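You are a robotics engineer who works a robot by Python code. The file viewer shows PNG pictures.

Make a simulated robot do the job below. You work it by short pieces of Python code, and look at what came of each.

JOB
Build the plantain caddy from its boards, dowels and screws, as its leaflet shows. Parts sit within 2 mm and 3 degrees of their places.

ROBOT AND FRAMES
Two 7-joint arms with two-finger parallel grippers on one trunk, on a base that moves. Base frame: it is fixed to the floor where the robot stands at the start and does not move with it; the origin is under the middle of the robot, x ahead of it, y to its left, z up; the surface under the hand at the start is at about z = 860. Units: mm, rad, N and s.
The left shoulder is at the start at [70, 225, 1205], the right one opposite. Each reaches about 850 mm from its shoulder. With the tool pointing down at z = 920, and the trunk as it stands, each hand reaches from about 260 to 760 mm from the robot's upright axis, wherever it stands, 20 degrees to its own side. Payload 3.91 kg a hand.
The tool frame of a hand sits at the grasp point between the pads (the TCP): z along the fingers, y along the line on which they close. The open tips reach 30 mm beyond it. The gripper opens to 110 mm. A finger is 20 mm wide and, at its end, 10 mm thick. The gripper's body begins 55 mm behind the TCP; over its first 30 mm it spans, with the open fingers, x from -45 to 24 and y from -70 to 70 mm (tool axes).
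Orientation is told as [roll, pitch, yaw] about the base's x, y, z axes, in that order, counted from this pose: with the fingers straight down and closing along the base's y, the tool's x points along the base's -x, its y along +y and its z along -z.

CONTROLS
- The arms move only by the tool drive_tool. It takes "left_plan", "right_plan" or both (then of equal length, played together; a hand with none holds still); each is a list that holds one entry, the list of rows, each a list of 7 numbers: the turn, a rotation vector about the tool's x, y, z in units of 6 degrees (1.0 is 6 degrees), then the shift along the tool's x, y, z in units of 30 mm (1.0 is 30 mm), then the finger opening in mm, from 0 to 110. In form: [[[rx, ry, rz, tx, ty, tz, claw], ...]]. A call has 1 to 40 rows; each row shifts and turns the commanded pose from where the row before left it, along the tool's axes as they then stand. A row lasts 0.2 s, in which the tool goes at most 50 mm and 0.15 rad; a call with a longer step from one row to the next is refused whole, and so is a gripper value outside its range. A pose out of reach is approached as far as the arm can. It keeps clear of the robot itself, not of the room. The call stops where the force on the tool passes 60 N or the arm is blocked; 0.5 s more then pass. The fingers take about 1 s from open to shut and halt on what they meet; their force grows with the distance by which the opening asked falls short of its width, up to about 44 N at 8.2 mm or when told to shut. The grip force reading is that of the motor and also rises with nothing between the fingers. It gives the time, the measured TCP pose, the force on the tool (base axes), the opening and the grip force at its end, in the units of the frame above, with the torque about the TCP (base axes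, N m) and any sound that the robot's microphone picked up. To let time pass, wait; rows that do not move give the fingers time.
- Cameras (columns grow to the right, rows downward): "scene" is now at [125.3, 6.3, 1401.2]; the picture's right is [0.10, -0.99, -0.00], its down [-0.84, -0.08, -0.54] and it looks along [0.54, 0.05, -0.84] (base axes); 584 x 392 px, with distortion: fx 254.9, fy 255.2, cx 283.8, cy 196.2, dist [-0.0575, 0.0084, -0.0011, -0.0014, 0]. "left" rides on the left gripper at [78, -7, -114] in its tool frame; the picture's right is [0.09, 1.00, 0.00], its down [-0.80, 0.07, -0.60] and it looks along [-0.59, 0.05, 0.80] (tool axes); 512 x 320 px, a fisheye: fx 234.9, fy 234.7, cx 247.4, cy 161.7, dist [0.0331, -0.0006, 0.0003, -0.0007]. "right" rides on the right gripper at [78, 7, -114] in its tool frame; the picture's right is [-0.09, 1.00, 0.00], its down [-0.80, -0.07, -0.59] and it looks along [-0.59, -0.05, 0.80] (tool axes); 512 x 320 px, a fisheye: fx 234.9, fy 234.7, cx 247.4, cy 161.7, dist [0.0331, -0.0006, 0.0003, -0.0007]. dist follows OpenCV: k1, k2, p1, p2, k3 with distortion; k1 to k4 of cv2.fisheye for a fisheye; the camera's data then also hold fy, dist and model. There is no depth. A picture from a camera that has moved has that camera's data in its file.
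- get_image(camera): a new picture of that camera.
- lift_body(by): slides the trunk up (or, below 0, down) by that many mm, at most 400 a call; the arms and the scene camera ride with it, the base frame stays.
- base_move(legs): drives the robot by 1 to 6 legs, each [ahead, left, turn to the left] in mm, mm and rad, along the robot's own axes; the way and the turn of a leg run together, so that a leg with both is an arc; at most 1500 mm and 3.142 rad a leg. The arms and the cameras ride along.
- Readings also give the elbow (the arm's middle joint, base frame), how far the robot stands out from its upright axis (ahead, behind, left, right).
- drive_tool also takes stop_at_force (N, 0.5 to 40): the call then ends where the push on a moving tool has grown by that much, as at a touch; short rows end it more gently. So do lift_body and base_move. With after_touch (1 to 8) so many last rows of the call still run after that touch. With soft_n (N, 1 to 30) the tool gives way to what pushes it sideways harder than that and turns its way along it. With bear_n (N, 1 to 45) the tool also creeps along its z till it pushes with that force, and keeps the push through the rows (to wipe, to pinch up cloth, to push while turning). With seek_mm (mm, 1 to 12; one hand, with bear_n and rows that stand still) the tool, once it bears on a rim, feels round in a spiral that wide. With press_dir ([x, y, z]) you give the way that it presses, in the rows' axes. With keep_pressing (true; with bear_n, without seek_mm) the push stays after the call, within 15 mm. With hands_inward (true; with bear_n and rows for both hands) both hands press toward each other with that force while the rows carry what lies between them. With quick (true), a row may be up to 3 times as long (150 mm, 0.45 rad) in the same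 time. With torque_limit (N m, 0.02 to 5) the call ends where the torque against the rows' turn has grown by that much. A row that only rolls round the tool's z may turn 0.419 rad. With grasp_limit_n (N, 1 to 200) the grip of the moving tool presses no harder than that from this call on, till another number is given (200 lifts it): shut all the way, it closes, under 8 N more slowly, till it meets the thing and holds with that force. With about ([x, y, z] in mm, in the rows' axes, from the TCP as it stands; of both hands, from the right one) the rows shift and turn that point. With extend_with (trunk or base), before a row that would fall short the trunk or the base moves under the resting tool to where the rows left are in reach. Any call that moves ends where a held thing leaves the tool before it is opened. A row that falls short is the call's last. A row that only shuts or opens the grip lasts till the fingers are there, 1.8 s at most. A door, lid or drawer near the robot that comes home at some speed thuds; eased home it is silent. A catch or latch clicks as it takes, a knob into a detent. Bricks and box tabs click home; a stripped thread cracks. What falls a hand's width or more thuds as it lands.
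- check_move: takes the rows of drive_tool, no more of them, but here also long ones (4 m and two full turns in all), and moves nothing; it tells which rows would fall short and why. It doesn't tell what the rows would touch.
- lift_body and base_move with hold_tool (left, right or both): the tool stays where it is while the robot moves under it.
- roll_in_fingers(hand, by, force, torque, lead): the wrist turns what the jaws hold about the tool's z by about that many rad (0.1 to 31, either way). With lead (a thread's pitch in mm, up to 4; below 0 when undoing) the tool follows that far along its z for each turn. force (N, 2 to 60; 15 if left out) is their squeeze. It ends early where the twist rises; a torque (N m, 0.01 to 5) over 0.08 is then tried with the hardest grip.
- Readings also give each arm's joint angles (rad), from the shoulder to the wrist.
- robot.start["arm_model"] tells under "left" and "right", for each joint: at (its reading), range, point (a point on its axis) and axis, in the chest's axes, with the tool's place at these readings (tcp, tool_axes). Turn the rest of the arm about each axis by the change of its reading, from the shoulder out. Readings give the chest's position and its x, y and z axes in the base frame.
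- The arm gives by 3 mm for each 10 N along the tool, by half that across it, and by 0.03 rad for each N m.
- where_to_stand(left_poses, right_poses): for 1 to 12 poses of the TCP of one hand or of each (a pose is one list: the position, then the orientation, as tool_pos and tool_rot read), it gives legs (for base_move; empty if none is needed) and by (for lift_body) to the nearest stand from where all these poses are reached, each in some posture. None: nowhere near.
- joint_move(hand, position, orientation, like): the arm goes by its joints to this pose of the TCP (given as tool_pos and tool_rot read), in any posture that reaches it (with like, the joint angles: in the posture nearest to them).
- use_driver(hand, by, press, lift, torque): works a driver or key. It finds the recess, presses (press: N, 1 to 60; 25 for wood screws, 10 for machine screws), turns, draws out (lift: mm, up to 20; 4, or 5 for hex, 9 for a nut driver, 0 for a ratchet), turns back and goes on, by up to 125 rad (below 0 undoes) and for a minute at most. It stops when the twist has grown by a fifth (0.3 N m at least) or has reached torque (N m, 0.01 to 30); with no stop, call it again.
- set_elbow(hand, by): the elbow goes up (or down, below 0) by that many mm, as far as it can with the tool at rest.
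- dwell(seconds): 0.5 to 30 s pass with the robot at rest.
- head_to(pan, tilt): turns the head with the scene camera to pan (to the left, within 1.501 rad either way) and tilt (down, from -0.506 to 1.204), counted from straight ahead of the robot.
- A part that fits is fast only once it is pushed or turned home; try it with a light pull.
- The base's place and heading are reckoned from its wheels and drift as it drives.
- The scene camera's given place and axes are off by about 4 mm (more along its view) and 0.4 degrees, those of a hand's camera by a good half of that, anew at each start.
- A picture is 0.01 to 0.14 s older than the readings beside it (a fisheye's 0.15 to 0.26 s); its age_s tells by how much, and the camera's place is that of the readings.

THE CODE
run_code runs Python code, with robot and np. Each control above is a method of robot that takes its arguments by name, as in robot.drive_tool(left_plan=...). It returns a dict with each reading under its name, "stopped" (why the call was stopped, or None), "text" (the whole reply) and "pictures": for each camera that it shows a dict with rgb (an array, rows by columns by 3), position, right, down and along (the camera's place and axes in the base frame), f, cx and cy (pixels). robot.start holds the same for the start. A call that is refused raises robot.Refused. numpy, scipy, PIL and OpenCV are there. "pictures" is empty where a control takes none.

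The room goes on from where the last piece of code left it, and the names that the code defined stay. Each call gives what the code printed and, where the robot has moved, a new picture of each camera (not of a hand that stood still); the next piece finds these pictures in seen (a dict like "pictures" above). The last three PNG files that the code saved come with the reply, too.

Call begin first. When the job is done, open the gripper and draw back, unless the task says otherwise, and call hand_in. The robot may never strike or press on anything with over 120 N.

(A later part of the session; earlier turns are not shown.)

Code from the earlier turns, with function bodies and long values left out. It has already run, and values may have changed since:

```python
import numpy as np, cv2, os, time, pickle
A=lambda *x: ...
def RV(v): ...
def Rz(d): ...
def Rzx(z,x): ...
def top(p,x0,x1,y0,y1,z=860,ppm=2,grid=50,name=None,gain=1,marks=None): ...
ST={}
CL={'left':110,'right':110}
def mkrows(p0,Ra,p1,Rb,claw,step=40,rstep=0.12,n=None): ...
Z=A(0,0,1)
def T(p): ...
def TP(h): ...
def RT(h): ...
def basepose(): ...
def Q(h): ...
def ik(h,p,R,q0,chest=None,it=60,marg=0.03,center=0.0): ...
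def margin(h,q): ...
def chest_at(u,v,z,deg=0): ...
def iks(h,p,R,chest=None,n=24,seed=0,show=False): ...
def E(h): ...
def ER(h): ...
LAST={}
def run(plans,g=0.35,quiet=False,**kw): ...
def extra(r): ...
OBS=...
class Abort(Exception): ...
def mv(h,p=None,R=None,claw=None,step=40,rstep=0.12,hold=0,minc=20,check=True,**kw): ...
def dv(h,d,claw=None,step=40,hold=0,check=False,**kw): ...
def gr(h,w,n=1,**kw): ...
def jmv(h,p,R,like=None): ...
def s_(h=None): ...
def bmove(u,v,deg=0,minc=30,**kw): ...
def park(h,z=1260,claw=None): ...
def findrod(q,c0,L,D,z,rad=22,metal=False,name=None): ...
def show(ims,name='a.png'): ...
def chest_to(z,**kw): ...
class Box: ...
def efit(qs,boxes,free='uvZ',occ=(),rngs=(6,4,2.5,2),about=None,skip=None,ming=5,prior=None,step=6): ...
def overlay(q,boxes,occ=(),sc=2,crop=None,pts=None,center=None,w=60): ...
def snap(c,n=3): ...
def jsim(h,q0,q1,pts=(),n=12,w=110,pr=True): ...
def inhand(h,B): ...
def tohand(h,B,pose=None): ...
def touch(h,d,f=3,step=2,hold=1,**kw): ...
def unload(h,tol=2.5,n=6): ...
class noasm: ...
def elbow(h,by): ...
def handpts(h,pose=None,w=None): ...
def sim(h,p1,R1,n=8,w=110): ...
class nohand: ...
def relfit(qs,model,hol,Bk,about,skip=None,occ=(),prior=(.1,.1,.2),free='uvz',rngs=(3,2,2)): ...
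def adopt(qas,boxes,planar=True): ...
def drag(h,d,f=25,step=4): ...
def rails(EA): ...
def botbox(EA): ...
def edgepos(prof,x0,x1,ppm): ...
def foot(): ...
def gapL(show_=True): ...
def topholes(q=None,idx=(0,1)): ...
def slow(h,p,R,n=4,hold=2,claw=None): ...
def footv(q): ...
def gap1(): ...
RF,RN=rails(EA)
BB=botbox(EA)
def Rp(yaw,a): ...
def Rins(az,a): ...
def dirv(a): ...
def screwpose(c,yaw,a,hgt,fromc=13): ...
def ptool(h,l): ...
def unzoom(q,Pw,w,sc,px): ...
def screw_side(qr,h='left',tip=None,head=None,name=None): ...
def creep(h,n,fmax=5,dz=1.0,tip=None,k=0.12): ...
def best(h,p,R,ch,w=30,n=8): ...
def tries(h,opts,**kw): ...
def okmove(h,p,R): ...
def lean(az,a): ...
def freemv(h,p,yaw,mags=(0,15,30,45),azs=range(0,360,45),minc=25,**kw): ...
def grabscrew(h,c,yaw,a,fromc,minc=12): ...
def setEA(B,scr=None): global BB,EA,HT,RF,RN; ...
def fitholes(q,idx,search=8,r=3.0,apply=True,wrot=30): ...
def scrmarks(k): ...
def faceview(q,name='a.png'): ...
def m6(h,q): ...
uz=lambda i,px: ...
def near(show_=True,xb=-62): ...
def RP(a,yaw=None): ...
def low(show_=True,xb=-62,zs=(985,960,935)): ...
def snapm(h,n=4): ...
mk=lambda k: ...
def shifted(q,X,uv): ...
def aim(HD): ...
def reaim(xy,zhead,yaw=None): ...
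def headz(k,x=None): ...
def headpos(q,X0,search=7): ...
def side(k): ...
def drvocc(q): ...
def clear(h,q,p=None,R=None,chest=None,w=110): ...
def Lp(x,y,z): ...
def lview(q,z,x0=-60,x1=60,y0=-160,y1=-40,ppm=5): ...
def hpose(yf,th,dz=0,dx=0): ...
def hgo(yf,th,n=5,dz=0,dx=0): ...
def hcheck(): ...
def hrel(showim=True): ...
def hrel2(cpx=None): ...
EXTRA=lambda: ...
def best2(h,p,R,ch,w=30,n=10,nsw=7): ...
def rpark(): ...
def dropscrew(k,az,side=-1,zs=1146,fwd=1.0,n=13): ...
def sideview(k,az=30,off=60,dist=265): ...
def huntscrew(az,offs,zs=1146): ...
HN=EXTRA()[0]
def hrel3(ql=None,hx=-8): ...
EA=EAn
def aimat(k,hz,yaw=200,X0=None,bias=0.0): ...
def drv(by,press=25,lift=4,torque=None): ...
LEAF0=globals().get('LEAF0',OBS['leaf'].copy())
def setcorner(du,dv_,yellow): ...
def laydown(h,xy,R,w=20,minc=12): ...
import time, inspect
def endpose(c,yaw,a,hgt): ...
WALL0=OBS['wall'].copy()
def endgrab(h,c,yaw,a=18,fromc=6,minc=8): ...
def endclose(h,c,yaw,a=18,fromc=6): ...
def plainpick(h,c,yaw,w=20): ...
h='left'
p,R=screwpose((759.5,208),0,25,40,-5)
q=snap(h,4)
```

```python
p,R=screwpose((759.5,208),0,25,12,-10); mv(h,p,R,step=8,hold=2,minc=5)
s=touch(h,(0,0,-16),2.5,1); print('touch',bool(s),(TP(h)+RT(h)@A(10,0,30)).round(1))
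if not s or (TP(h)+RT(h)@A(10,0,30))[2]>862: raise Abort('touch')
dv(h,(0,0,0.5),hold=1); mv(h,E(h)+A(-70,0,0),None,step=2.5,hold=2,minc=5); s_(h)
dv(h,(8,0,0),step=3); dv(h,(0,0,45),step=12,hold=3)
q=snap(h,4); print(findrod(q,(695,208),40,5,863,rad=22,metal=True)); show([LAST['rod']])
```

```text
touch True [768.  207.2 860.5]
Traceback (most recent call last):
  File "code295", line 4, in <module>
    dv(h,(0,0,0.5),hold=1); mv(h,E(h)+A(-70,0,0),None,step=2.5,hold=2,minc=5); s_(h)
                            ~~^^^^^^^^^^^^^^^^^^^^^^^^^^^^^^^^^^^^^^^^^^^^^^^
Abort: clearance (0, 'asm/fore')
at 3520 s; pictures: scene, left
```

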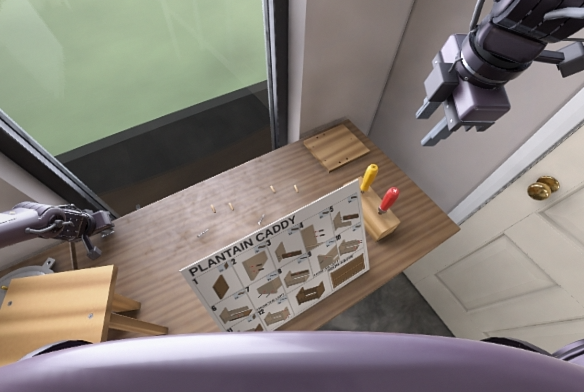

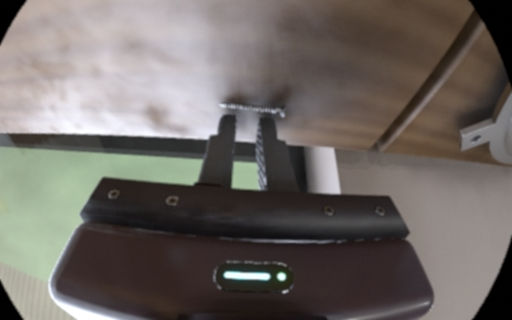

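```python
cn=E(h)+ER(h)@A(10,0,30); R=Rp(0,8); mv(h,cn+A(-65,0,0.4)-R@A(10,0,30),R,step=2.5,hold=2,minc=10); s_(h)
dv(h,(8,0,0),step=3); dv(h,(0,0,45),step=12,hold=3)
q=snap(h,4); print(findrod(q,(697,208),40,5,863,rad=22,metal=True)); show([LAST['rod']])
```

```text
L [710.6 205.7 893.7] rpy [-0.2 -8.1 -0. ] F [ 2.1 -2.2  3.1] M [-0.1  -0.1   0.01] w 14.1 g 1.1 q [ 1.26  1.23 -2.08  1.27 -0.66  0.04  2.18] (55, 'wall/body')
(array([719.  , 205.67, 863.  ]), np.float64(129.0), 0.14112119376659393)
at 3527 s; pictures: scene, left, a.png
```

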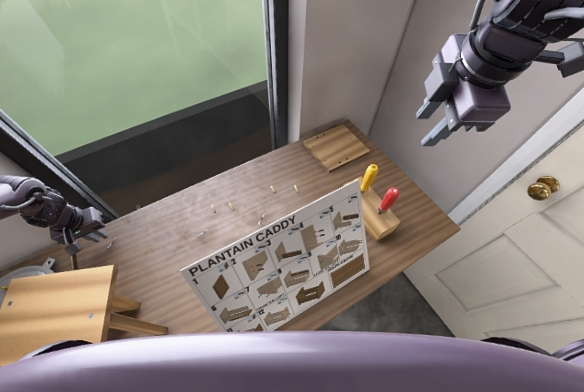

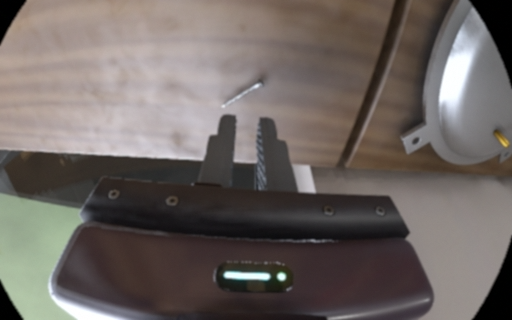

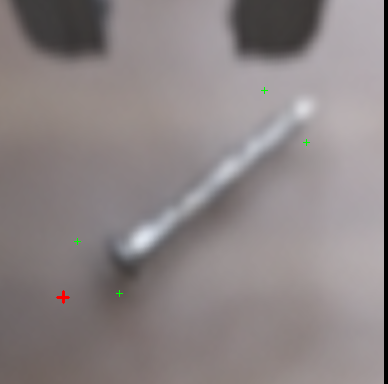

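```python
h='left'; tries(h,[((700,150,1030),Rp(-40,8))]); tries(h,[((690,120,1230),Rp(-60,12)),((670,120,1230),Rp(-60,20))]); park('left',1330,claw=40)
def lev(az,cam):
    """level tool pointing along az; cam: 0 up, 180 down, 90 toward az-90 (right of pointing)"""
    z=dirv(az); return RV(z*np.radians(cam))@Rzx(z,Z)
def track(h,poses,ch,w=76,n=10,quiet=False):
    res=[]
    for m,q,el in iks(h,poses[0][0],poses[0][1],ch,n=n)[:3]:
        mm=9; cc=(999,''); qq=q.copy(); ok=True
        for p,R in poses:
            qq,e=ik(h,A(p),R,qq,ch,it=30,center=0.4)
            if e>2: ok=False; break
            mm=min(mm,margin(h,qq)); c=clear(h,qq,chest=ch,w=w); cc=min(cc,c)
        res.append((ok,round(float(mm),2),cc,q.round(1).tolist(),qq.round(1).tolist(),np.round(el).tolist()))
    return res
C0=EA.c.copy(); C1=A(340,188,1138)
def railpose(c,yaw,side,z,cam):
    p=A(c[0],c[1],z)+Rz(yaw)@A(side*94,23,0); return p,lev(yaw+(180 if side>0 else 0),cam)
with noasm():
  for b in ((-130,460,1300,-30),(-200,500,1250,-30),(-200,500,1330,-30)):
    ch=chest_at(*b)
    for cam in (180,0):
        ps=[railpose(C0+(C1-C0)*t,-20.3+80.3*t,-1,1000,cam) for t in np.linspace(0,1,7)]
        print(b,cam); [print('   ',x) for x in track('right',ps,ch)]
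```

```text
no [ 690  120 1230] reach: left hand would fall short: row 6 (row 6: joint 3, 5 at its end (1 is at the shoulder); short by 17.0 mm and 0.035 rad; ano
(-130, 460, 1300, -30) 180
    (True, 0.53, (57, 'leaf/body'), [0.2, 0.2, -1.2, 1.6, 1.0, -0.2, 0.2], [0.8, 0.8, -1.2, 1.3, -0.5, 1.1, 0.6], [-131.0, 167.0, 1011.0])
    (True, 0.45, (57, 'leaf/body'), [-0.1, -0.1, -0.8, 1.7, 0.6, 0.0, -0.1], [0.8, 0.8, -1.1, 1.3, -0.6, 1.0, 0.5], [-183.0, 272.0, 1003.0])
    (False, 0.17, (67, 'nb/cam'), [1.4, -0.1, -2.3, 1.6, -1.3, -1.7, -2.8], [1.5, -0.2, -2.5, 1.7, -1.4, -1.7, -2.2], [98.0, 132.0, 1246.0])
(-130, 460, 1300, -30) 0
    (False, 0.25, (93, 'nb/body'), [1.5, -0.1, -2.3, 1.6, -1.0, -1.7, 0.1], [1.5, -0.2, -2.5, 1.7, -1.4, -1.7, 1.0], [99.0, 127.0, 1265.0])
    (True, 0.2, (57, 'leaf/body'), [0.5, 0.2, -1.6, 1.6, 1.3, -0.4, -2.8], [1.0, 0.8, -1.7, 1.3, 0.2, 1.1, -2.0], [-78.0, 116.0, 1043.0])
    (False, 0.07, (93, 'nb/body'), [-0.3, -0.3, -0.6, 1.7, 0.3, 0.1, 2.8], [-0.1, -0.4, 0.4, 1.7, -1.3, -0.3, 3.0], [-192.0, 342.0, 1022.0])
(-200, 500, 1250, -30) 180
    (True, 0.48, (57, 'leaf/body'), [0.3, 0.0, -0.9, 1.6, 0.7, -0.2, 0.1], [1.0, 0.6, -1.3, 1.0, -0.7, 1.2, 0.6], [-169.0, 235.0, 963.0])
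    (True, 0.47, (57, 'leaf/body'), [0.8, 0.2, -1.5, 1.5, 1.1, -0.6, 0.5], [1.1, 0.7, -1.4, 1.0, -0.4, 1.2, 0.8], [-100.0, 126.0, 1035.0])
    (False, 0.06, (67, 'nb/cam'), [1.8, -0.3, -2.5, 1.5, -1.0, -1.3, -2.7], [1.8, -0.4, -2.5, 1.7, -1.3, -1.4, -2.4], [42.0, 217.0, 1293.0])
(-200, 500, 1250, -30) 0
    (True, 0.3, (57, 'leaf/body'), [1.0, 0.2, -1.8, 1.5, 1.2, -0.8, -2.4], [1.1, 0.7, -1.6, 1.1, 0.2, 1.2, -1.9], [-70.0, 107.0, 1076.0])
    (False, 0.12, (93, 'nb/body'), [1.7, -0.1, -2.4, 1.6, -0.4, -1.4, -0.2], [1.8, -0.4, -2.5, 1.7, -1.3, -1.4, 0.8], [27.0, 163.0, 1289.0])
    (False, 0.03, (93, 'nb/body'), [-0.0, -0.3, -0.5, 1.6, 0.3, -0.1, 2.8], [0.2, -0.4, 0.4, 1.5, -1.2, -0.4, 3.0], [-190.0, 352.0, 968.0])
(-200, 500, 1330, -30) 180
    (True, 0.51, (57, 'leaf/body'), [0.6, 0.1, -1.4, 1.3, 1.0, -0.4, 0.6], [1.0, 0.5, -1.5, 0.7, -0.3, 1.3, 0.8], [-122.0, 169.0, 1079.0])
    (True, 0.44, (57, 'leaf/body'), [0.2, -0.0, -0.9, 1.3, 0.7, -0.1, 0.2], [1.0, 0.5, -1.5, 0.7, -0.4, 1.3, 0.6], [-171.0, 244.0, 1042.0])
(-200, 500, 1330, -30) 0
    (True, 0.34, (57, 'leaf/body'), [0.7, 0.2, -1.7, 1.2, 1.1, -0.6, -2.4], [1.0, 0.5, -1.7, 0.7, 0.4, 1.3, -1.8], [-93.0, 147.0, 1107.0])
    (False, 0.03, (89, 'leaf/body'), [-0.0, -0.4, -0.4, 1.4, 0.2, 0.2, 2.8], [1.1, 0.1, -1.7, 0.1, -1.3, 1.7, 3.0], [-189.0, 362.0, 1051.0])
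at 3534 s; pictures: scene, left
```

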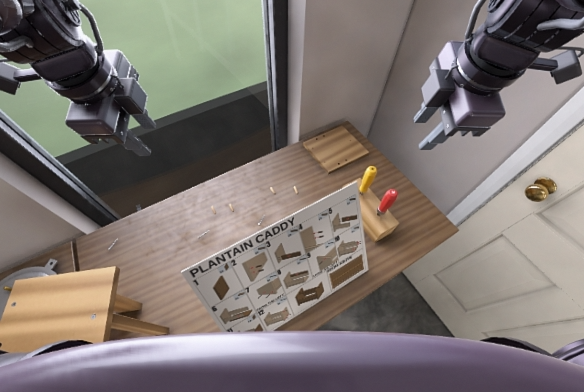

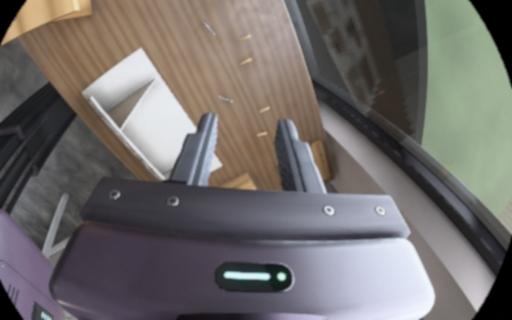

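```python
def flipposes(c,yaw,side,zg=1060):
    out=[]; ax=dirv(yaw); p0,R0_=railpose(c,yaw,side,zg,180); far=dirv(yaw-90)
    out.append((p0-R0_[:,2]*75,R0_)); out.append((p0,R0_))
    for a in np.linspace(0,180,7): out.append((p0+A(0,0,55),RV(-ax*np.radians(a))@R0_))
    R1=out[-1][1]; p1=A(p0[0],p0[1],860+1146-zg)+far*46; out+= [((p0+A(0,0,55)+p1)/2,R1),(p1,R1),(p1-R1[:,2]*75,R1)]
    return out
with noasm():
  for b in ((-130,460,1300,-30),(-110,450,1250,-30),(-110,450,1330,-30),(-170,480,1250,-30)):
    ch=chest_at(*b)
    for h,s in (('right',-1),('left',1)):
        print(b,h); [print('   ',x) for x in track(h,flipposes(C1,60,s),ch)[:2]]
```

```text
(-130, 460, 1300, -30) right
    (True, 0.57, (0, 'leaf/body'), [1.1, 1.0, -1.6, 1.4, 0.0, 1.2, 1.1], [0.9, 0.6, -1.6, 0.7, 0.4, 1.4, -1.8], [-178.0, -59.0, 1221.0])
(-130, 460, 1300, -30) left
    (True, 0.57, (11, 'nb/wrist'), [1.1, 1.0, -1.7, 1.4, 0.1, 1.2, 1.2], [0.9, 0.6, -1.6, 0.8, 0.4, 1.4, -1.8], [300.0, 759.0, 1227.0])
(-110, 450, 1250, -30) right
    (True, 0.71, (0, 'leaf/body'), [1.1, 1.2, -1.5, 1.6, -0.1, 1.1, 1.1], [1.0, 0.8, -1.7, 1.1, 0.3, 1.3, -1.9], [-192.0, -73.0, 1193.0])
(-110, 450, 1250, -30) left
    (True, 0.73, (11, 'nb/wrist'), [1.2, 1.2, -1.6, 1.6, 0.0, 1.1, 1.2], [1.0, 0.8, -1.7, 1.1, 0.3, 1.3, -1.9], [305.0, 782.0, 1196.0])
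(-110, 450, 1330, -30) right
    (True, 0.56, (0, 'leaf/body'), [1.0, 1.1, -1.6, 1.4, 0.0, 1.2, 1.0], [0.9, 0.6, -1.6, 0.7, 0.5, 1.4, -1.8], [-167.0, -67.0, 1243.0])
(-110, 450, 1330, -30) left
    (True, 0.57, (11, 'nb/wrist'), [1.1, 1.1, -1.7, 1.4, 0.1, 1.2, 1.1], [0.9, 0.6, -1.6, 0.7, 0.5, 1.4, -1.8], [314.0, 755.0, 1248.0])
(-170, 480, 1250, -30) right
    (True, 0.53, (0, 'leaf/body'), [1.2, 1.0, -1.6, 1.3, -0.0, 1.2, 1.2], [1.0, 0.6, -1.6, 0.7, 0.3, 1.5, -1.8], [-191.0, -41.0, 1183.0])
(-170, 480, 1250, -30) left
    (True, 0.52, (11, 'nb/wrist'), [1.3, 1.0, -1.7, 1.3, 0.2, 1.2, 1.4], [1.0, 0.6, -1.6, 0.7, 0.3, 1.5, -1.8], [275.0, 757.0, 1192.0])
at 3534 s; pictures: none, as the robot has not moved
```

```python
nb=OBS['nb']; print(nb.min(0),nb.max(0)); 
for zz in np.unique(nb[:,2].round()): m=nb[:,2].round()==zz; print(zz,m.sum(),nb[m].min(0)[:2],nb[m].max(0)[:2])
def flipposes(c,yaw,side,zg=1060,up=55):
    out=[]; ax=dirv(yaw); p0,R0_=railpose(c,yaw,side,zg,180); far=dirv(yaw-90)
    out.append((p0-R0_[:,2]*65,R0_)); out.append((p0,R0_))
    for a in np.linspace(0,180,7): out.append((p0+A(0,0,up),RV(-ax*np.radians(a))@R0_))
    R1=out[-1][1]; p1=A(p0[0],p0[1],860+1146-zg)+far*46; out+= [((p0+A(0,0,up)+p1)/2,R1),(p1,R1),(p1-R1[:,2]*65,R1)]
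    return out
with noasm():
  for c,yaw,zg,b in ((A(335,190,0),60,1015,(-130,460,1280,-30)),(A(335,190,0),50,1015,(-110,520,1280,-38))):
    ch=chest_at(*b)
    for h,s in (('right',-1),('left',1)):
        ps=flipposes(c,yaw,s,zg); r=track(h,ps,ch)[0]; print(c,yaw,h,r); q=A(r[3]); o=[]
        for p,R in ps: q,e=ik(h,p,R,q,ch,center=.4); o.append(clear(h,q,chest=ch,w=76))
        print('    ',o)
```

```text
[215.   350.68 860.  ] [ 785. 1290. 1130.]
860.0 10 [590. 890.] [ 590. 1290.]
890.0 136 [235.   350.68] [ 785. 1290.]
920.0 10 [623.33 890.  ] [ 623.33 1290.  ]
925.0 63 [605.   430.26] [705.   529.73]
930.0 63 [245.   685.63] [485.   924.35]
950.0 10 [640. 890.] [ 640. 1290.]
980.0 10 [656.67 890.  ] [ 656.67 1290.  ]
1000.0 63 [215.   655.78] [515.   954.19]
1010.0 10 [673.33 890.  ] [ 673.33 1290.  ]
1040.0 10 [690. 890.] [ 690. 1290.]
1070.0 10 [706.67 890.  ] [ 706.67 1290.  ]
1100.0 10 [723.33 890.  ] [ 723.33 1290.  ]
1130.0 10 [740. 890.] [ 740. 1290.]
[335. 190.   0.] 60 right (True, 0.72, (18, 'leaf/body'), [1.0, 1.0, -1.6, 1.4, 0.0, 1.2, 1.0], [1.1, 0.8, -1.7, 1.1, 0.3, 1.3, -1.9], [-171.0, -56.0, 1191.0])
     [(72, 'leaf/body'), (69, 'leaf/body'), (93, 'leaf/body'), (61, 'leaf/cam'), (53, 'leaf/cam'), (51, 'leaf/cam'), (75, 'leaf/cam'), (96, 'leaf/body'), (93, 'leaf/body'), (55, 'leaf/body'), (18, 'leaf/body'), (24, 'leaf/fing')]
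[335. 190.   0.] 60 left (True, 0.73, (23, 'nb/cam'), [1.1, 1.0, -1.7, 1.4, 0.2, 1.2, 1.1], [1.1, 0.8, -1.7, 1.1, 0.3, 1.3, -1.9], [301.0, 751.0, 1196.0])
     [(23, 'nb/cam'), (23, 'nb/cam'), (78, 'nb/cam'), (76, 'nb/cam'), (96, 'nb/fore'), (96, 'nb/fore'), (96, 'nb/fore'), (97, 'nb/fore'), (100, 'nb/fore'), (83, 'nb/fore'), (58, 'nb/wrist'), (49, 'nb/fore')]
[335. 190.   0.] 50 right (True, 0.78, (46, 'leaf/body'), [1.0, 1.0, -1.6, 1.4, 0.0, 1.1, 1.1], [1.1, 0.8, -1.7, 1.1, 0.3, 1.2, -1.9], [-215.0, 15.0, 1186.0])
     [(105, 'leaf/body'), (98, 'leaf/body'), (120, 'leaf/body'), (90, 'leaf/cam'), (84, 'leaf/cam'), (82, 'leaf/cam'), (106, 'leaf/cam'), (123, 'leaf/body'), (120, 'leaf/body'), (83, 'leaf/body'), (46, 'leaf/body'), (54, 'leaf/fing')]
[335. 190.   0.] 50 left (True, 0.6, (23, 'nb/cam'), [1.1, 0.9, -1.8, 1.2, 0.3, 1.3, 1.3], [1.1, 0.7, -1.7, 0.9, 0.3, 1.4, -1.8], [364.0, 725.0, 1194.0])
     [(23, 'nb/cam'), (23, 'nb/cam'), (78, 'nb/cam'), (87, 'nb/cam'), (109, 'nb/fore'), (109, 'nb/fore'), (109, 'nb/fore'), (110, 'nb/fore'), (113, 'nb/fore'), (98, 'nb/wrist'), (58, 'nb/wrist'), (30, 'nb/wrist')]
at 3534 s; pictures: none, as the robot has not moved
```

```python
bmove(-110,-60,-28); bmove(-330,600,-36)
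q=snap('scene',3); show([overlay(q,[EA,RF,RN,BB,HN],sc=2)]); s_()
```

```text
base [-116.74  -58.58  -27.83] None
base [-331.28  627.11  -36.37] None
L [ 150.9  557.7 1329.2] rpy [  15.2    0.  -126.3] F [-0.5  0.2  0.4] M [0.03 0.01 0.02] w 40.3 g 0.0 q [-0.25  2.37  0.64  2.2  -1.11  0.51  1.2 ] (331, 'asm/fing')
R [-118.6  187.8 1336.1] rpy [-15.1   0.   53.6] F [-0.5 -0.2  0. ] M [-0.02 -0.    0.  ] w 39.7 g 0.0 q [ 2.63  0.92 -2.14  2.15 -1.4   0.42  1.14] (427, 'asm/fing')
at 3542 s; pictures: scene, right, left, a.png
```

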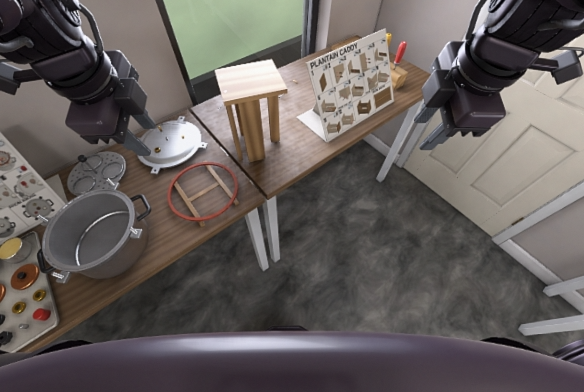

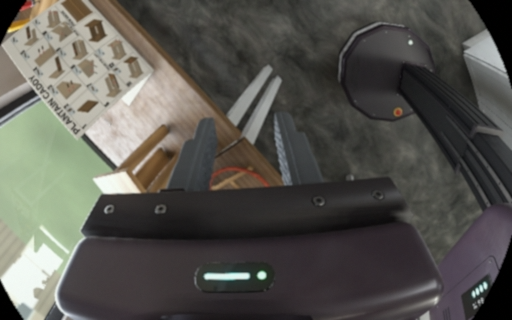

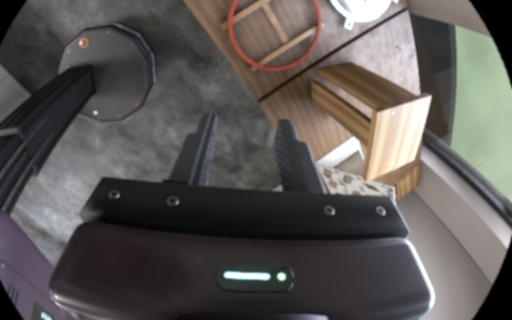

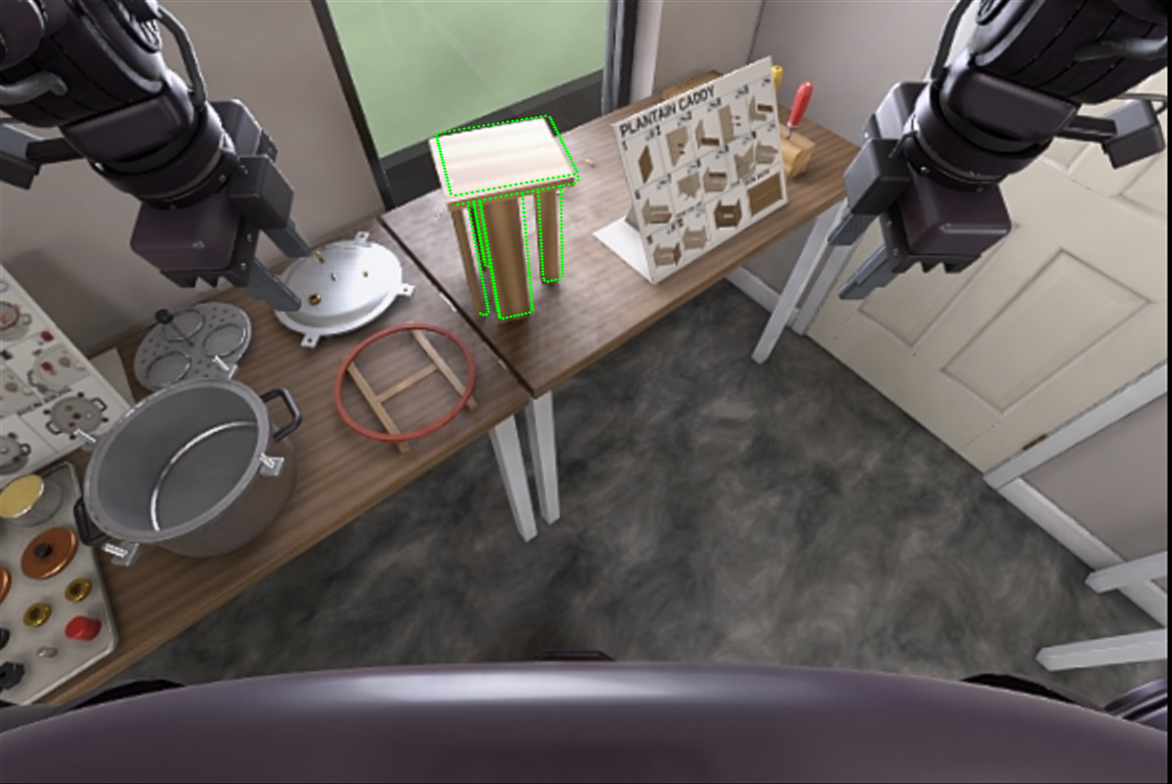

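```python
b=basepose(); Rb=Rz(b[2]); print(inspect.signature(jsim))
p=A(b[0],b[1],0)+Rb@A(470,-120,1130); R=lev(-20.3,180)
sol=iks('right',p,R,n=12,show=True)
```

```text
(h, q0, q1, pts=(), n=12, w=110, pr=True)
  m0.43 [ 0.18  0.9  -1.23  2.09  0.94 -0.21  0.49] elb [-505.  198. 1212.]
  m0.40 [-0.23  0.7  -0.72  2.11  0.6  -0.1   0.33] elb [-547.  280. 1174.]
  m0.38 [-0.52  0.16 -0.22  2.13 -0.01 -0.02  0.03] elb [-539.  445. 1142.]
at 3542 s; pictures: none, as the robot has not moved
```

```python
print(jsim('right',Q('right'),sol[0][1]))
r=jmv('right',p,R,like=sol[0][1]); print(extra(r)); s_('right')
```

```text
clear (260, 'asm/fing') lo [-206.  128. 1030.] hi [  91.  436. 1454.]
((260, 'asm/fing'), array([-205.8 ,  128.09, 1030.  ]), array([  90.63,  436.47, 1453.72]))

R [ -24.2  252.8 1130. ] rpy [  82.8  -90.  -103.2] F [-0.1  0.  -0.2] M [ 0.04 -0.01 -0.01] w 39.7 g 0.1 q [ 0.14  0.89 -1.2   2.1   0.93 -0.19  0.48] (326, 'asm/fing')
at 3547 s; pictures: scene, right
```

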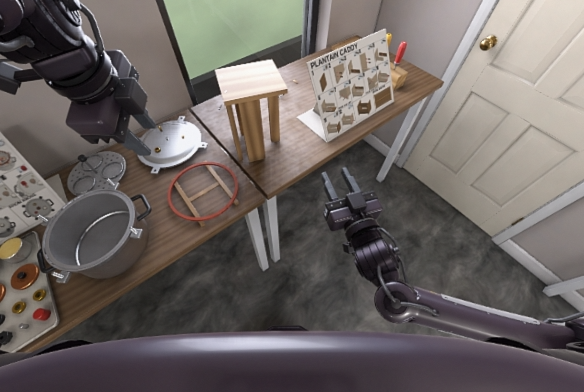

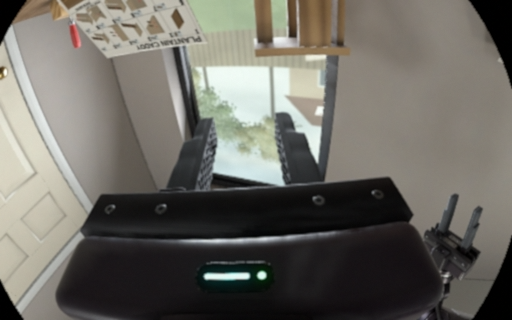

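```python
bmove(-185,530,-36); chest_to(1330)
p,R=railpose(EA.c,-20.3,-1,1025,180); mv('right',p-R[:,2]*150+A(0,8,0),R,claw=90,hold=3); s_('right')
qs=snap('scene',3); qr=snap('right',3); ql=snap('left',3)
ASM=lambda:[EA,RF,RN,BB]+EXTRA()
Bs=efit([qs,qr,ql],ASM(),'uvZ',rngs=(9,6,4,2.5,2)); print(Bs[0])
show([overlay(qs,Bs,center=EA.c-A(0,0,100),w=80,sc=4),overlay(qr,Bs,sc=1.6)])
```

```text
base [-184.03  532.58  -36.08] None
R [ 201.3  311.  1023.3] rpy [-19.8 -89.8  -0.4] F [ 0.1  0.5 -0.6] M [-0.02 -0.    0.02] w 89.8 g 0.1 q [ 0.13  0.33 -1.35  1.83  1.06 -0.16  0.13] (132, 'nb/fing')
fit shift [-3.44 13.2   0.  ] turn deg [0.   0.   0.98] n 1061 med px 0.31
Box([ 419.1  210.  1138. ], rot [  0.     0.   -19.31])
at 3552 s; pictures: scene, right, left, a.png
```

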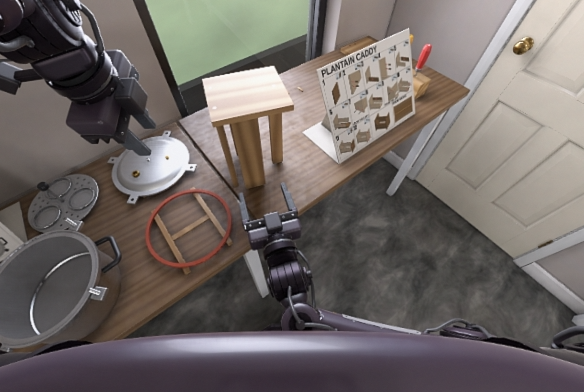

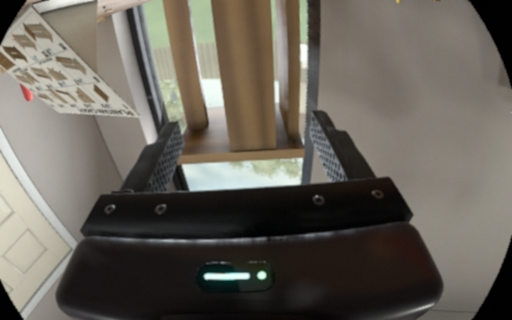

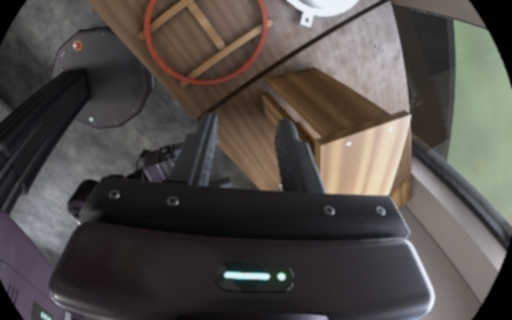

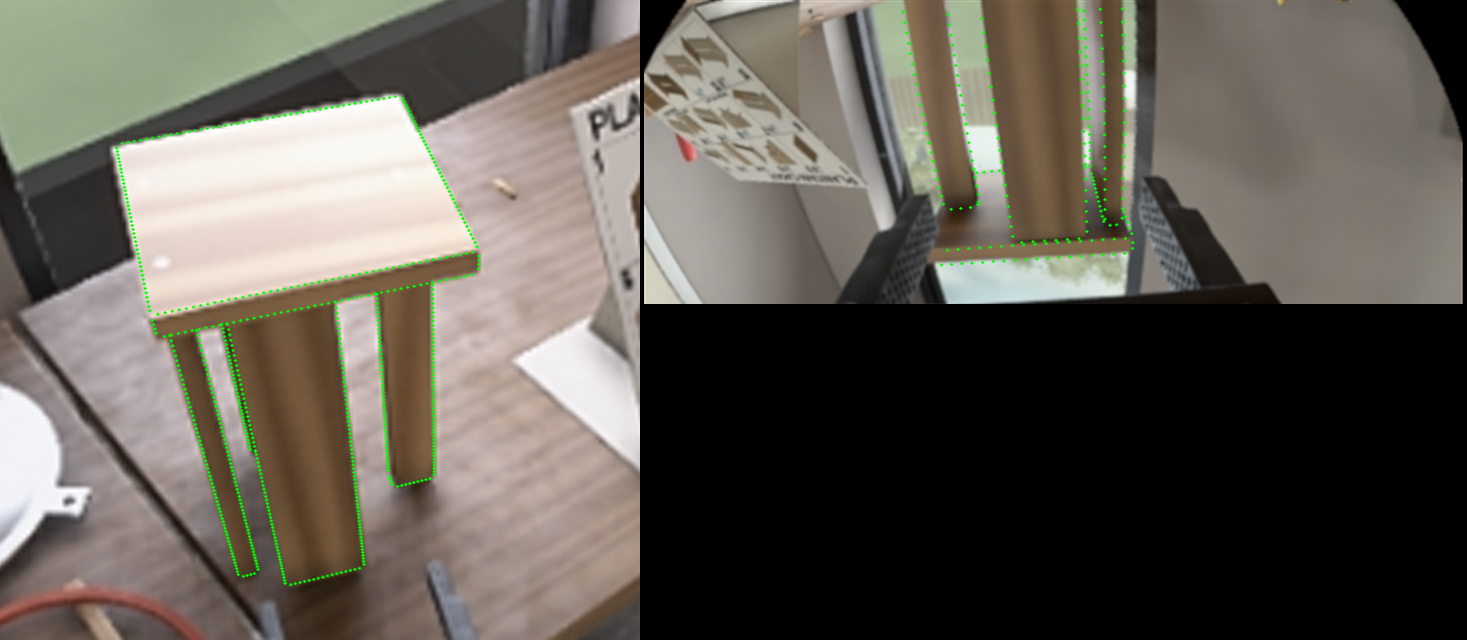

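```python
SC=[]; setEA(Bs[0]); NB0=globals().get('NB0',OBS['nb'].copy())
def setroom(d):
    d=A(d[0],d[1],0); OBS['leaf']=LEAF0+d; OBS['nb']=NB0+d; OBS['wall']=WALL0+d
setroom((-3,13))
def yawof(B): return float(np.degrees(np.arctan2(B.R[1,1],B.R[0,1]))-90)
def railpose(c,yaw,side,z,cam,out=96):
    p=A(c[0],c[1],z)+Rz(yaw)@A(side*out,23,0); return p,lev(yaw+(180 if side>0 else 0),cam)
p,R=railpose(EA.c,yawof(EA),-1,1000,180); mv('right',p-R[:,2]*28,R,claw=78,hold=4,minc=5); s_('right')
qr=snap('right',4); Bs=efit([qr],ASM(),'uvZ',rngs=(4,2.5,2),prior=.3); 
show([overlay(qr,Bs,sc=2.5,crop=(100,0,400,190)),overlay(snap('scene'),Bs,center=EA.c-A(0,0,100),w=120,sc=2.4,pts=OBS['leaf'][:384:16])])
print(EA.R.T@(qr['tool'][0]-Bs[0].c))
```

```text
R [ 310.2  270.6 1001.1] rpy [-101.4  -89.7   82.2] F [0.2 0.1 0.1] M [-0.01 -0.02 -0.02] w 77.6 g 0.1 q [ 0.32  0.16 -1.22  1.45  0.85 -0.17  0.34] (16, 'asm/fing')
fit shift [0.19 0.68 0.  ] turn deg [ 0.    0.   -0.41] n 133 med px 0.47
[-123.24   20.66 -137.26]
at 3554 s; pictures: scene, right, a.png
```

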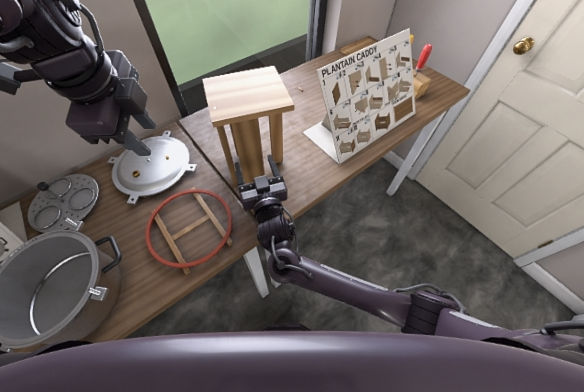

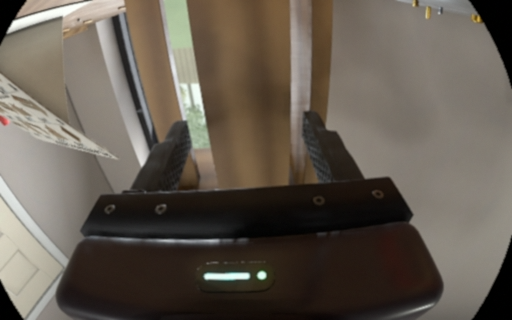

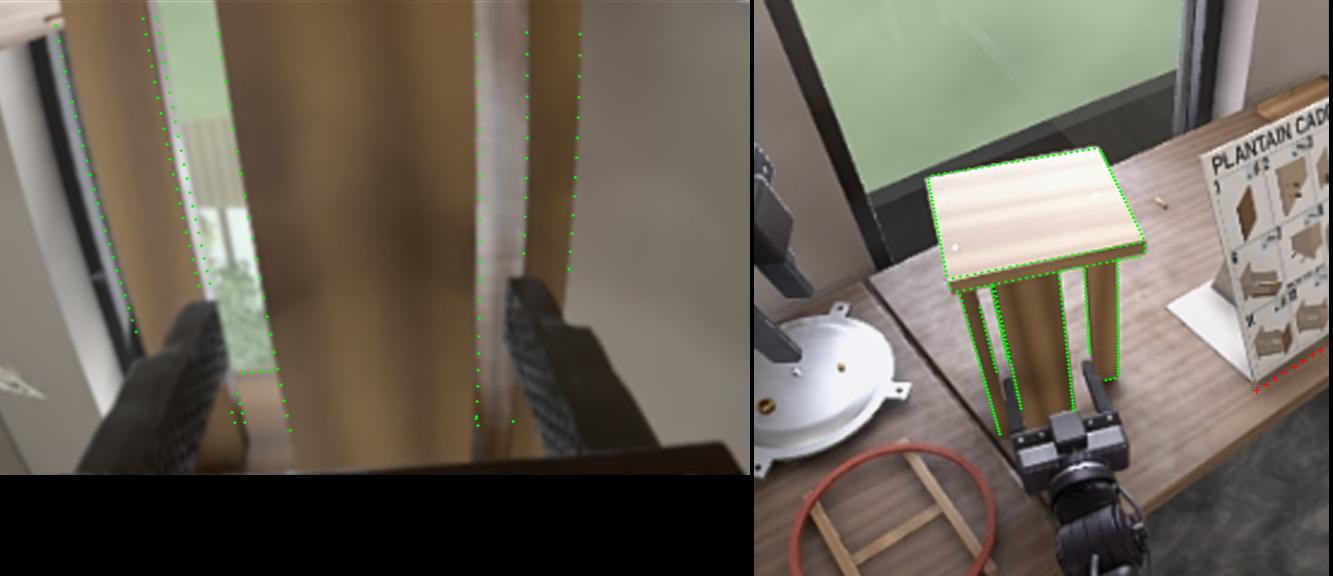

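```python
h='right'; setEA(EA.moved((0,0.7,0),(0,0,np.radians(-.2))))
p,R=railpose(EA.c,yawof(EA),-1,1000,180); slow(h,p-R[:,2]*24+EA.R[:,1]*0.5,R,n=2)
s=touch(h,R[:,2]*24,3,2,hold=2); print('bump',s); 
if s: raise Abort('bump')
gr(h,0); s_(h); EAH=tohand(h,EA)
def slideasm(h,c1,yaw1,n=30):
    c0=EA.c.copy(); y0=yawof(EA); Bh=tohand(h,EA); rows=[]; p,R=E(h),ER(h); p00,R00=p,R
    for i in range(1,n+1):
        t=i/n; Q_=Rz((yaw1-y0)*t); c=c0+(A(c1[0],c1[1],c0[2])-c0)*t; p1=c+Q_@(p00-c0); R1=Q_@R00; rows+=mkrows(p,R,p1,R1,CL[h],n=1); p,R=p1,R1
    t=robot.check_move(**{h+'_plan':[rows]})['text']
    if 'every row' not in t: raise Abort(t[:300])
    with noasm(): print(sim(h,p,R,w=66))
    r=run({h:rows+[[0,0,0,0,0,0,CL[h]]]*2},stop_at_force=20); B=inhand(h,Bh); setEA(Box((B.c[0],B.c[1],c0[2]),Rz(yawof(B)-y0)@EA.R,EA.h*2)); s_(h); print(EA)
slideasm(h,(390,200),5,n=24)
qs=snap('scene',3); show([overlay(qs,ASM(),center=EA.c-A(0,0,100),w=100,sc=3)])
```

```text
bump None
R [334.4 264.8 999.1] rpy [  82.2  -89.9 -101.6] F [-0.9 -1.1  2.9] M [0.07 0.   0.  ] w 63.8 g 44.2 q [ 0.36  0.1  -1.18  1.35  0.81 -0.16  0.37] (0, 'asm/fing')
(82, 'nb/cam')
R [291.3 216.4 998.5] rpy [ 69.7 -89.8 -64.7] F [2.5 3.5 2.6] M [ 0.06 -0.04 -0.04] w 63.8 g 44.3 q [ 0.45  0.54 -1.17  1.57  0.35  0.06  0.69] (0, 'asm/fing')
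Box([ 389.9  200.5 1138. ], rot [0.   0.   4.97])
at 3565 s; pictures: scene, right, a.png
```

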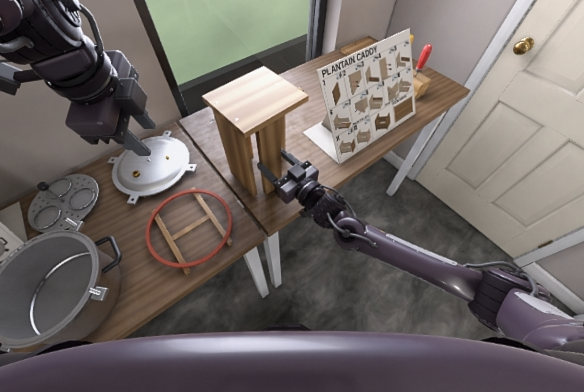

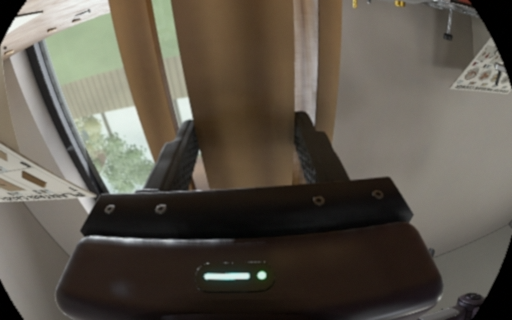

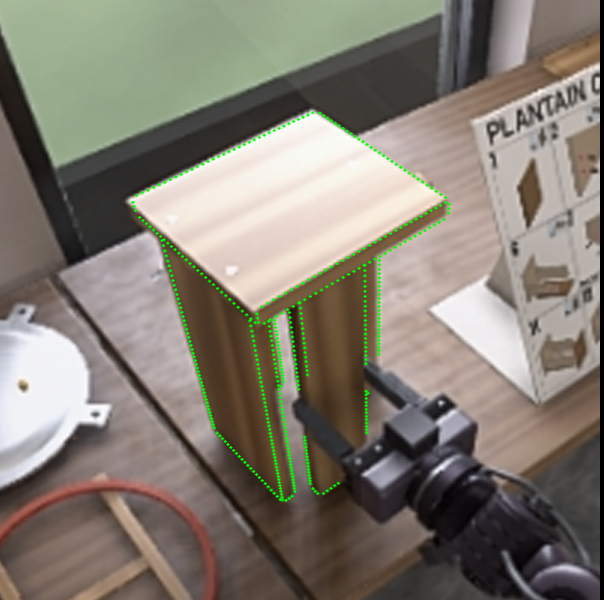

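```python
slideasm(h,(360,198),30,n=22); slideasm(h,(335,197),53,n=22)
qs=snap('scene',3); ql=snap('left',3); Bs=efit([qs,ql],ASM(),'uvZ',rngs=(6,4,2.5,2)); print(Bs[0]); show([overlay(qs,Bs,center=EA.c-A(0,0,100),w=100,sc=3)])
```

```text
(121, 'leaf/body')
R [264.8 171.2 999.8] rpy [ 84.5 -89.8 -54.1] F [1.2 4.4 2.9] M [ 0.07 -0.02  0.13] w 63.8 g 44.1 q [ 0.65  0.69 -1.2   1.39 -0.02  0.59  0.84] (0, 'asm/fing')
Box([ 360.   198.6 1138. ], rot [ 0.    0.   30.09])
(68, 'leaf/body')
R [256.8 134.8 999.9] rpy [ 93.4 -89.9 -40.3] F [0.1 5.7 3. ] M [-0.07 -0.12  0.12] w 63.8 g 43.8 q [ 0.97  0.55 -1.44  0.92 -0.26  1.18  0.79] (0, 'asm/fing')
Box([ 334.5  197.4 1138. ], rot [ 0.  0. 53.])
fit shift [-0.3   1.37  0.  ] turn deg [ 0.    0.   -0.33] n 571 med px 0.33
Box([ 334.1  198.7 1138. ], rot [ 0.    0.   52.66])
at 3575 s; pictures: scene, right, a.png
```

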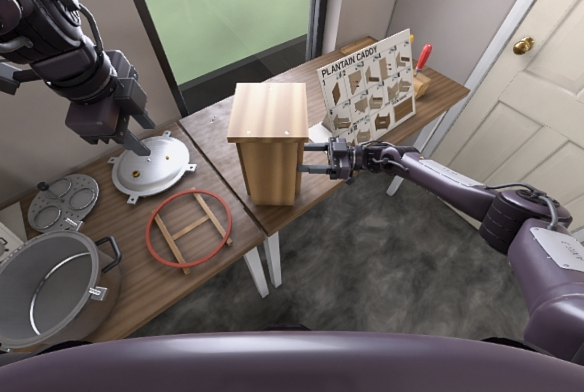

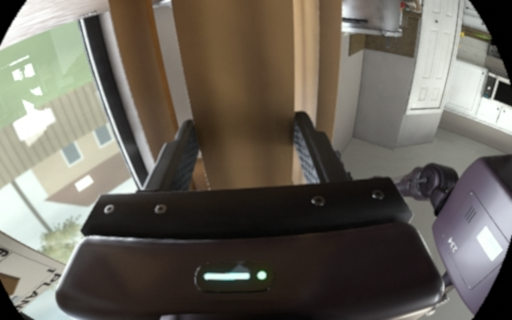

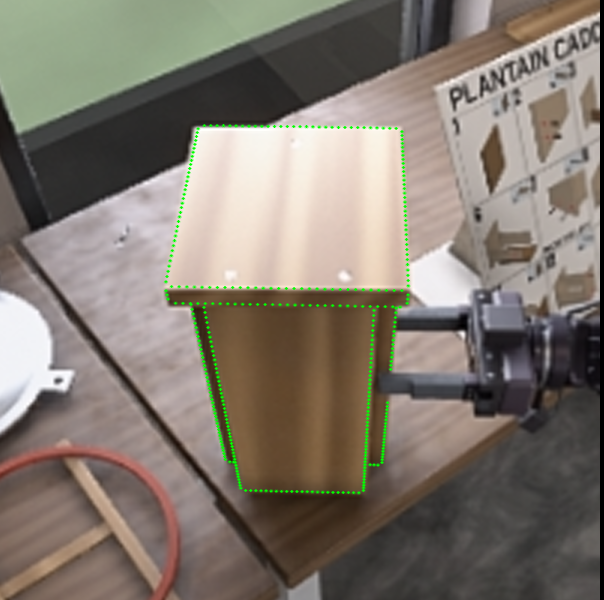

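```python
unload('right',tol=3.5,n=2); gr('right',78,2); mv('right',E('right')-ER('right')[:,2]*40+A(0,0,25),None,step=10,check=False)
setEA(Bs[0]); b=basepose(); Rb=Rz(b[2]); p=A(b[0],b[1],0)+Rb@A(470,240,1230); R=lev(yawof(EA)+180,180)
sol=iks('left',p,R,n=12,show=True)
for s in sol[:3]: jsim('left',Q('left'),s[1],w=40)
```

```text
R [256.8 134.9 999.9] rpy [ 81.4 -89.8 -28.5] F [1.9 1.6 0.7] M [ 0.03 -0.11  0.14] w 63.8 g 43.7 q [ 0.97  0.55 -1.44  0.93 -0.26  1.17  0.79] (0, 'asm/fing')
  m0.73 [ 1.28  1.42 -1.51  1.73 -0.05  1.28  1.29] elb [ 232.  873. 1313.]
  m0.66 [ 0.61  1.27 -0.57  1.68 -0.81  1.22  0.82] elb [ 233.  861. 1259.]
  m0.10 [-1.05  1.93  0.45  1.65  0.97  1.19  1.93] elb [ 260.  834. 1371.]
clear (115, 'asm/fing') lo [ 307.  426. 1130.] hi [ 416.  673. 1367.]
clear (115, 'asm/fing') lo [ 307.  426. 1130.] hi [ 421.  661. 1367.]
clear (68, 'asm/fing') lo [ 265.  326. 1130.] hi [ 410.  567. 1367.]
at 3579 s; pictures: scene, right
```

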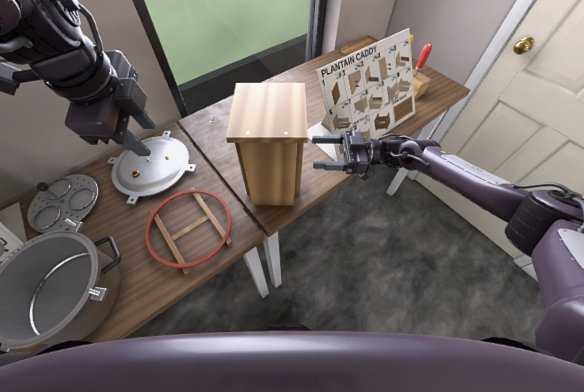

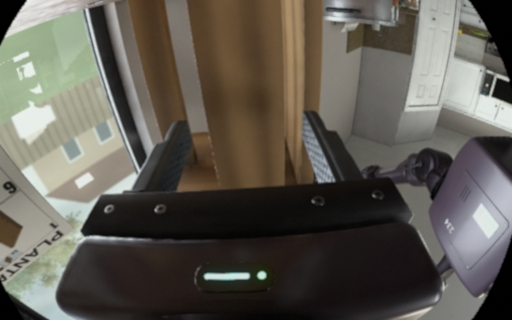

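```python
r=jmv('left',p,R,like=sol[0][1]); print(extra(r)); s_('left')
bmove(-125,508,-36,hold_tool='both'); chest_to(1290,hold_tool='both'); s_()
qs=snap('scene',3); Bs=efit([qs,snap('right',3)],ASM(),'uvZ',rngs=(6,4,2.5,2)); print(Bs[0]); show([overlay(qs,Bs,center=EA.c-A(0,0,100),w=130,sc=2.5)])
```

```text
L [ 337.9  450.4 1230.7] rpy [-88.5 -89.8 -38.5] F [-0.2  0.6  0.2] M [ 0.02  0.01 -0.01] w 40.3 g 0.1 q [ 1.09  1.43 -1.29  1.75 -0.15  1.28  1.22] (118, 'asm/fing')
base [-122.99  508.87  -35.97] None
L [ 337.9  449.9 1231.5] rpy [-73.3 -89.8 -53.9] F [ 0.2  0.4 -0.1] M [-0.03 -0.03 -0.04] w 40.3 g 0.1 q [ 1.04  1.65 -1.25  2.02  0.06  1.22  1.42] (118, 'asm/fing')
R [ 234.2  104.2 1025.4] rpy [ 71.  -89.8 -18.3] F [-0.4  0.1  0.4] M [-0.01 -0.01 -0.02] w 77.5 g 0.1 q [ 0.92  0.94 -1.36  1.43 -0.24  1.06  0.87] (23, 'asm/fing')
fit shift [0.09 0.61 0.  ] turn deg [0.   0.   1.31] n 529 med px 0.41
Box([ 334.4  199.5 1138. ], rot [ 0.    0.   53.98])
at 3587 s; pictures: scene, right, left, a.png
```

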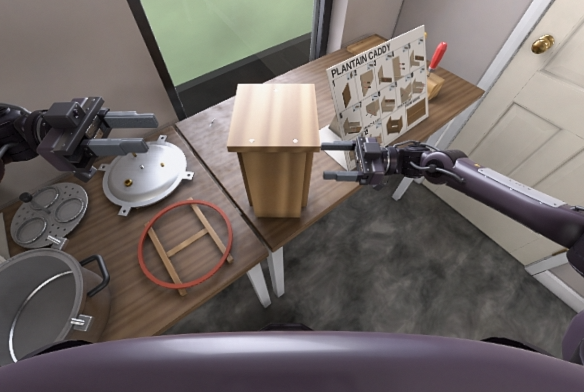

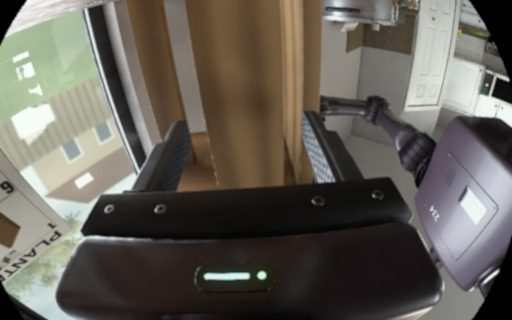

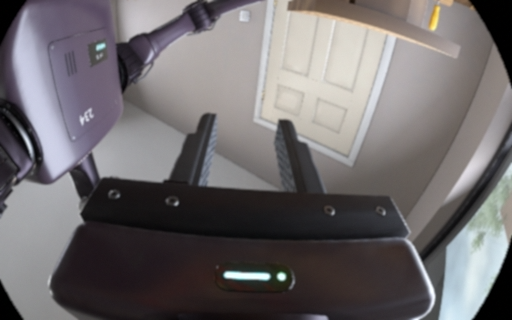

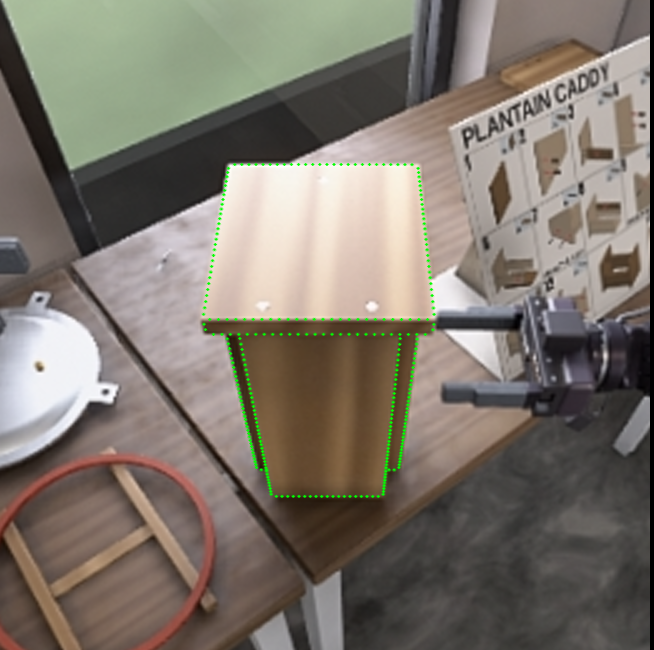

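```python
setEA(Bs[0]); ZG=1027
pl,Rl=railpose(EA.c,yawof(EA),1,ZG,180); pr,Rr=railpose(EA.c,yawof(EA),-1,ZG,180)
mv('left',pl-Rl[:,2]*75+A(0,0,120),Rl,claw=78); mv('left',pl-Rl[:,2]*65,Rl,minc=15); mv('left',pl-Rl[:,2]*32,Rl,step=12,hold=3,minc=8)
mv('right',pr-Rr[:,2]*32,Rr,step=8,hold=3,minc=8)
ql=snap('left',4); qr=snap('right',4); Bs=efit([ql,qr],ASM(),'uvZ',rngs=(4,2.5,2),prior=.2); print(Bs[0])
for q in(ql,qr):
    B1=efit([q],Bs,'uv',rngs=(3,2),prior=.3)[0]; print(B1.R.T@(q['tool'][0]-B1.c))
show([overlay(q,Bs,sc=2.2,crop=(100,0,400,190)) for q in(ql,qr)]); s_()
```

```text
fit shift [3.14 1.45 0.  ] turn deg [ 0.    0.   -0.81] n 310 med px 0.54
Box([ 337.4  200.8 1138. ], rot [ 0.    0.   53.17])
fit shift [ 0.06 -0.08  0.  ] turn deg [0. 0. 0.] n 164 med px 0.49
[ 126.03   26.43 -110.72]
fit shift [-0.01  0.17  0.  ] turn deg [0. 0. 0.] n 147 med px 0.52
[-132.22   22.31 -109.58]
L [ 392.2  317.9 1027.5] rpy [  44.9  -89.8 -171.1] F [ 0.1 -0.5 -0.2] M [-0.01 -0.02 -0.04] w 77.8 g 0.1 q [ 0.97  0.97 -1.42  1.38 -0.22  1.16  0.89] (19, 'asm/fing')
R [ 240.3  109.  1028. ] rpy [-79.4 -89.8 133.7] F [ 0.4 -0.4  0.5] M [ 0.01 -0.    0.01] w 77.5 g 0.0 q [ 0.94  0.92 -1.37  1.41 -0.26  1.07  0.86] (17, 'asm/fing')
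at 3592 s; pictures: scene, right, left, a.png
```

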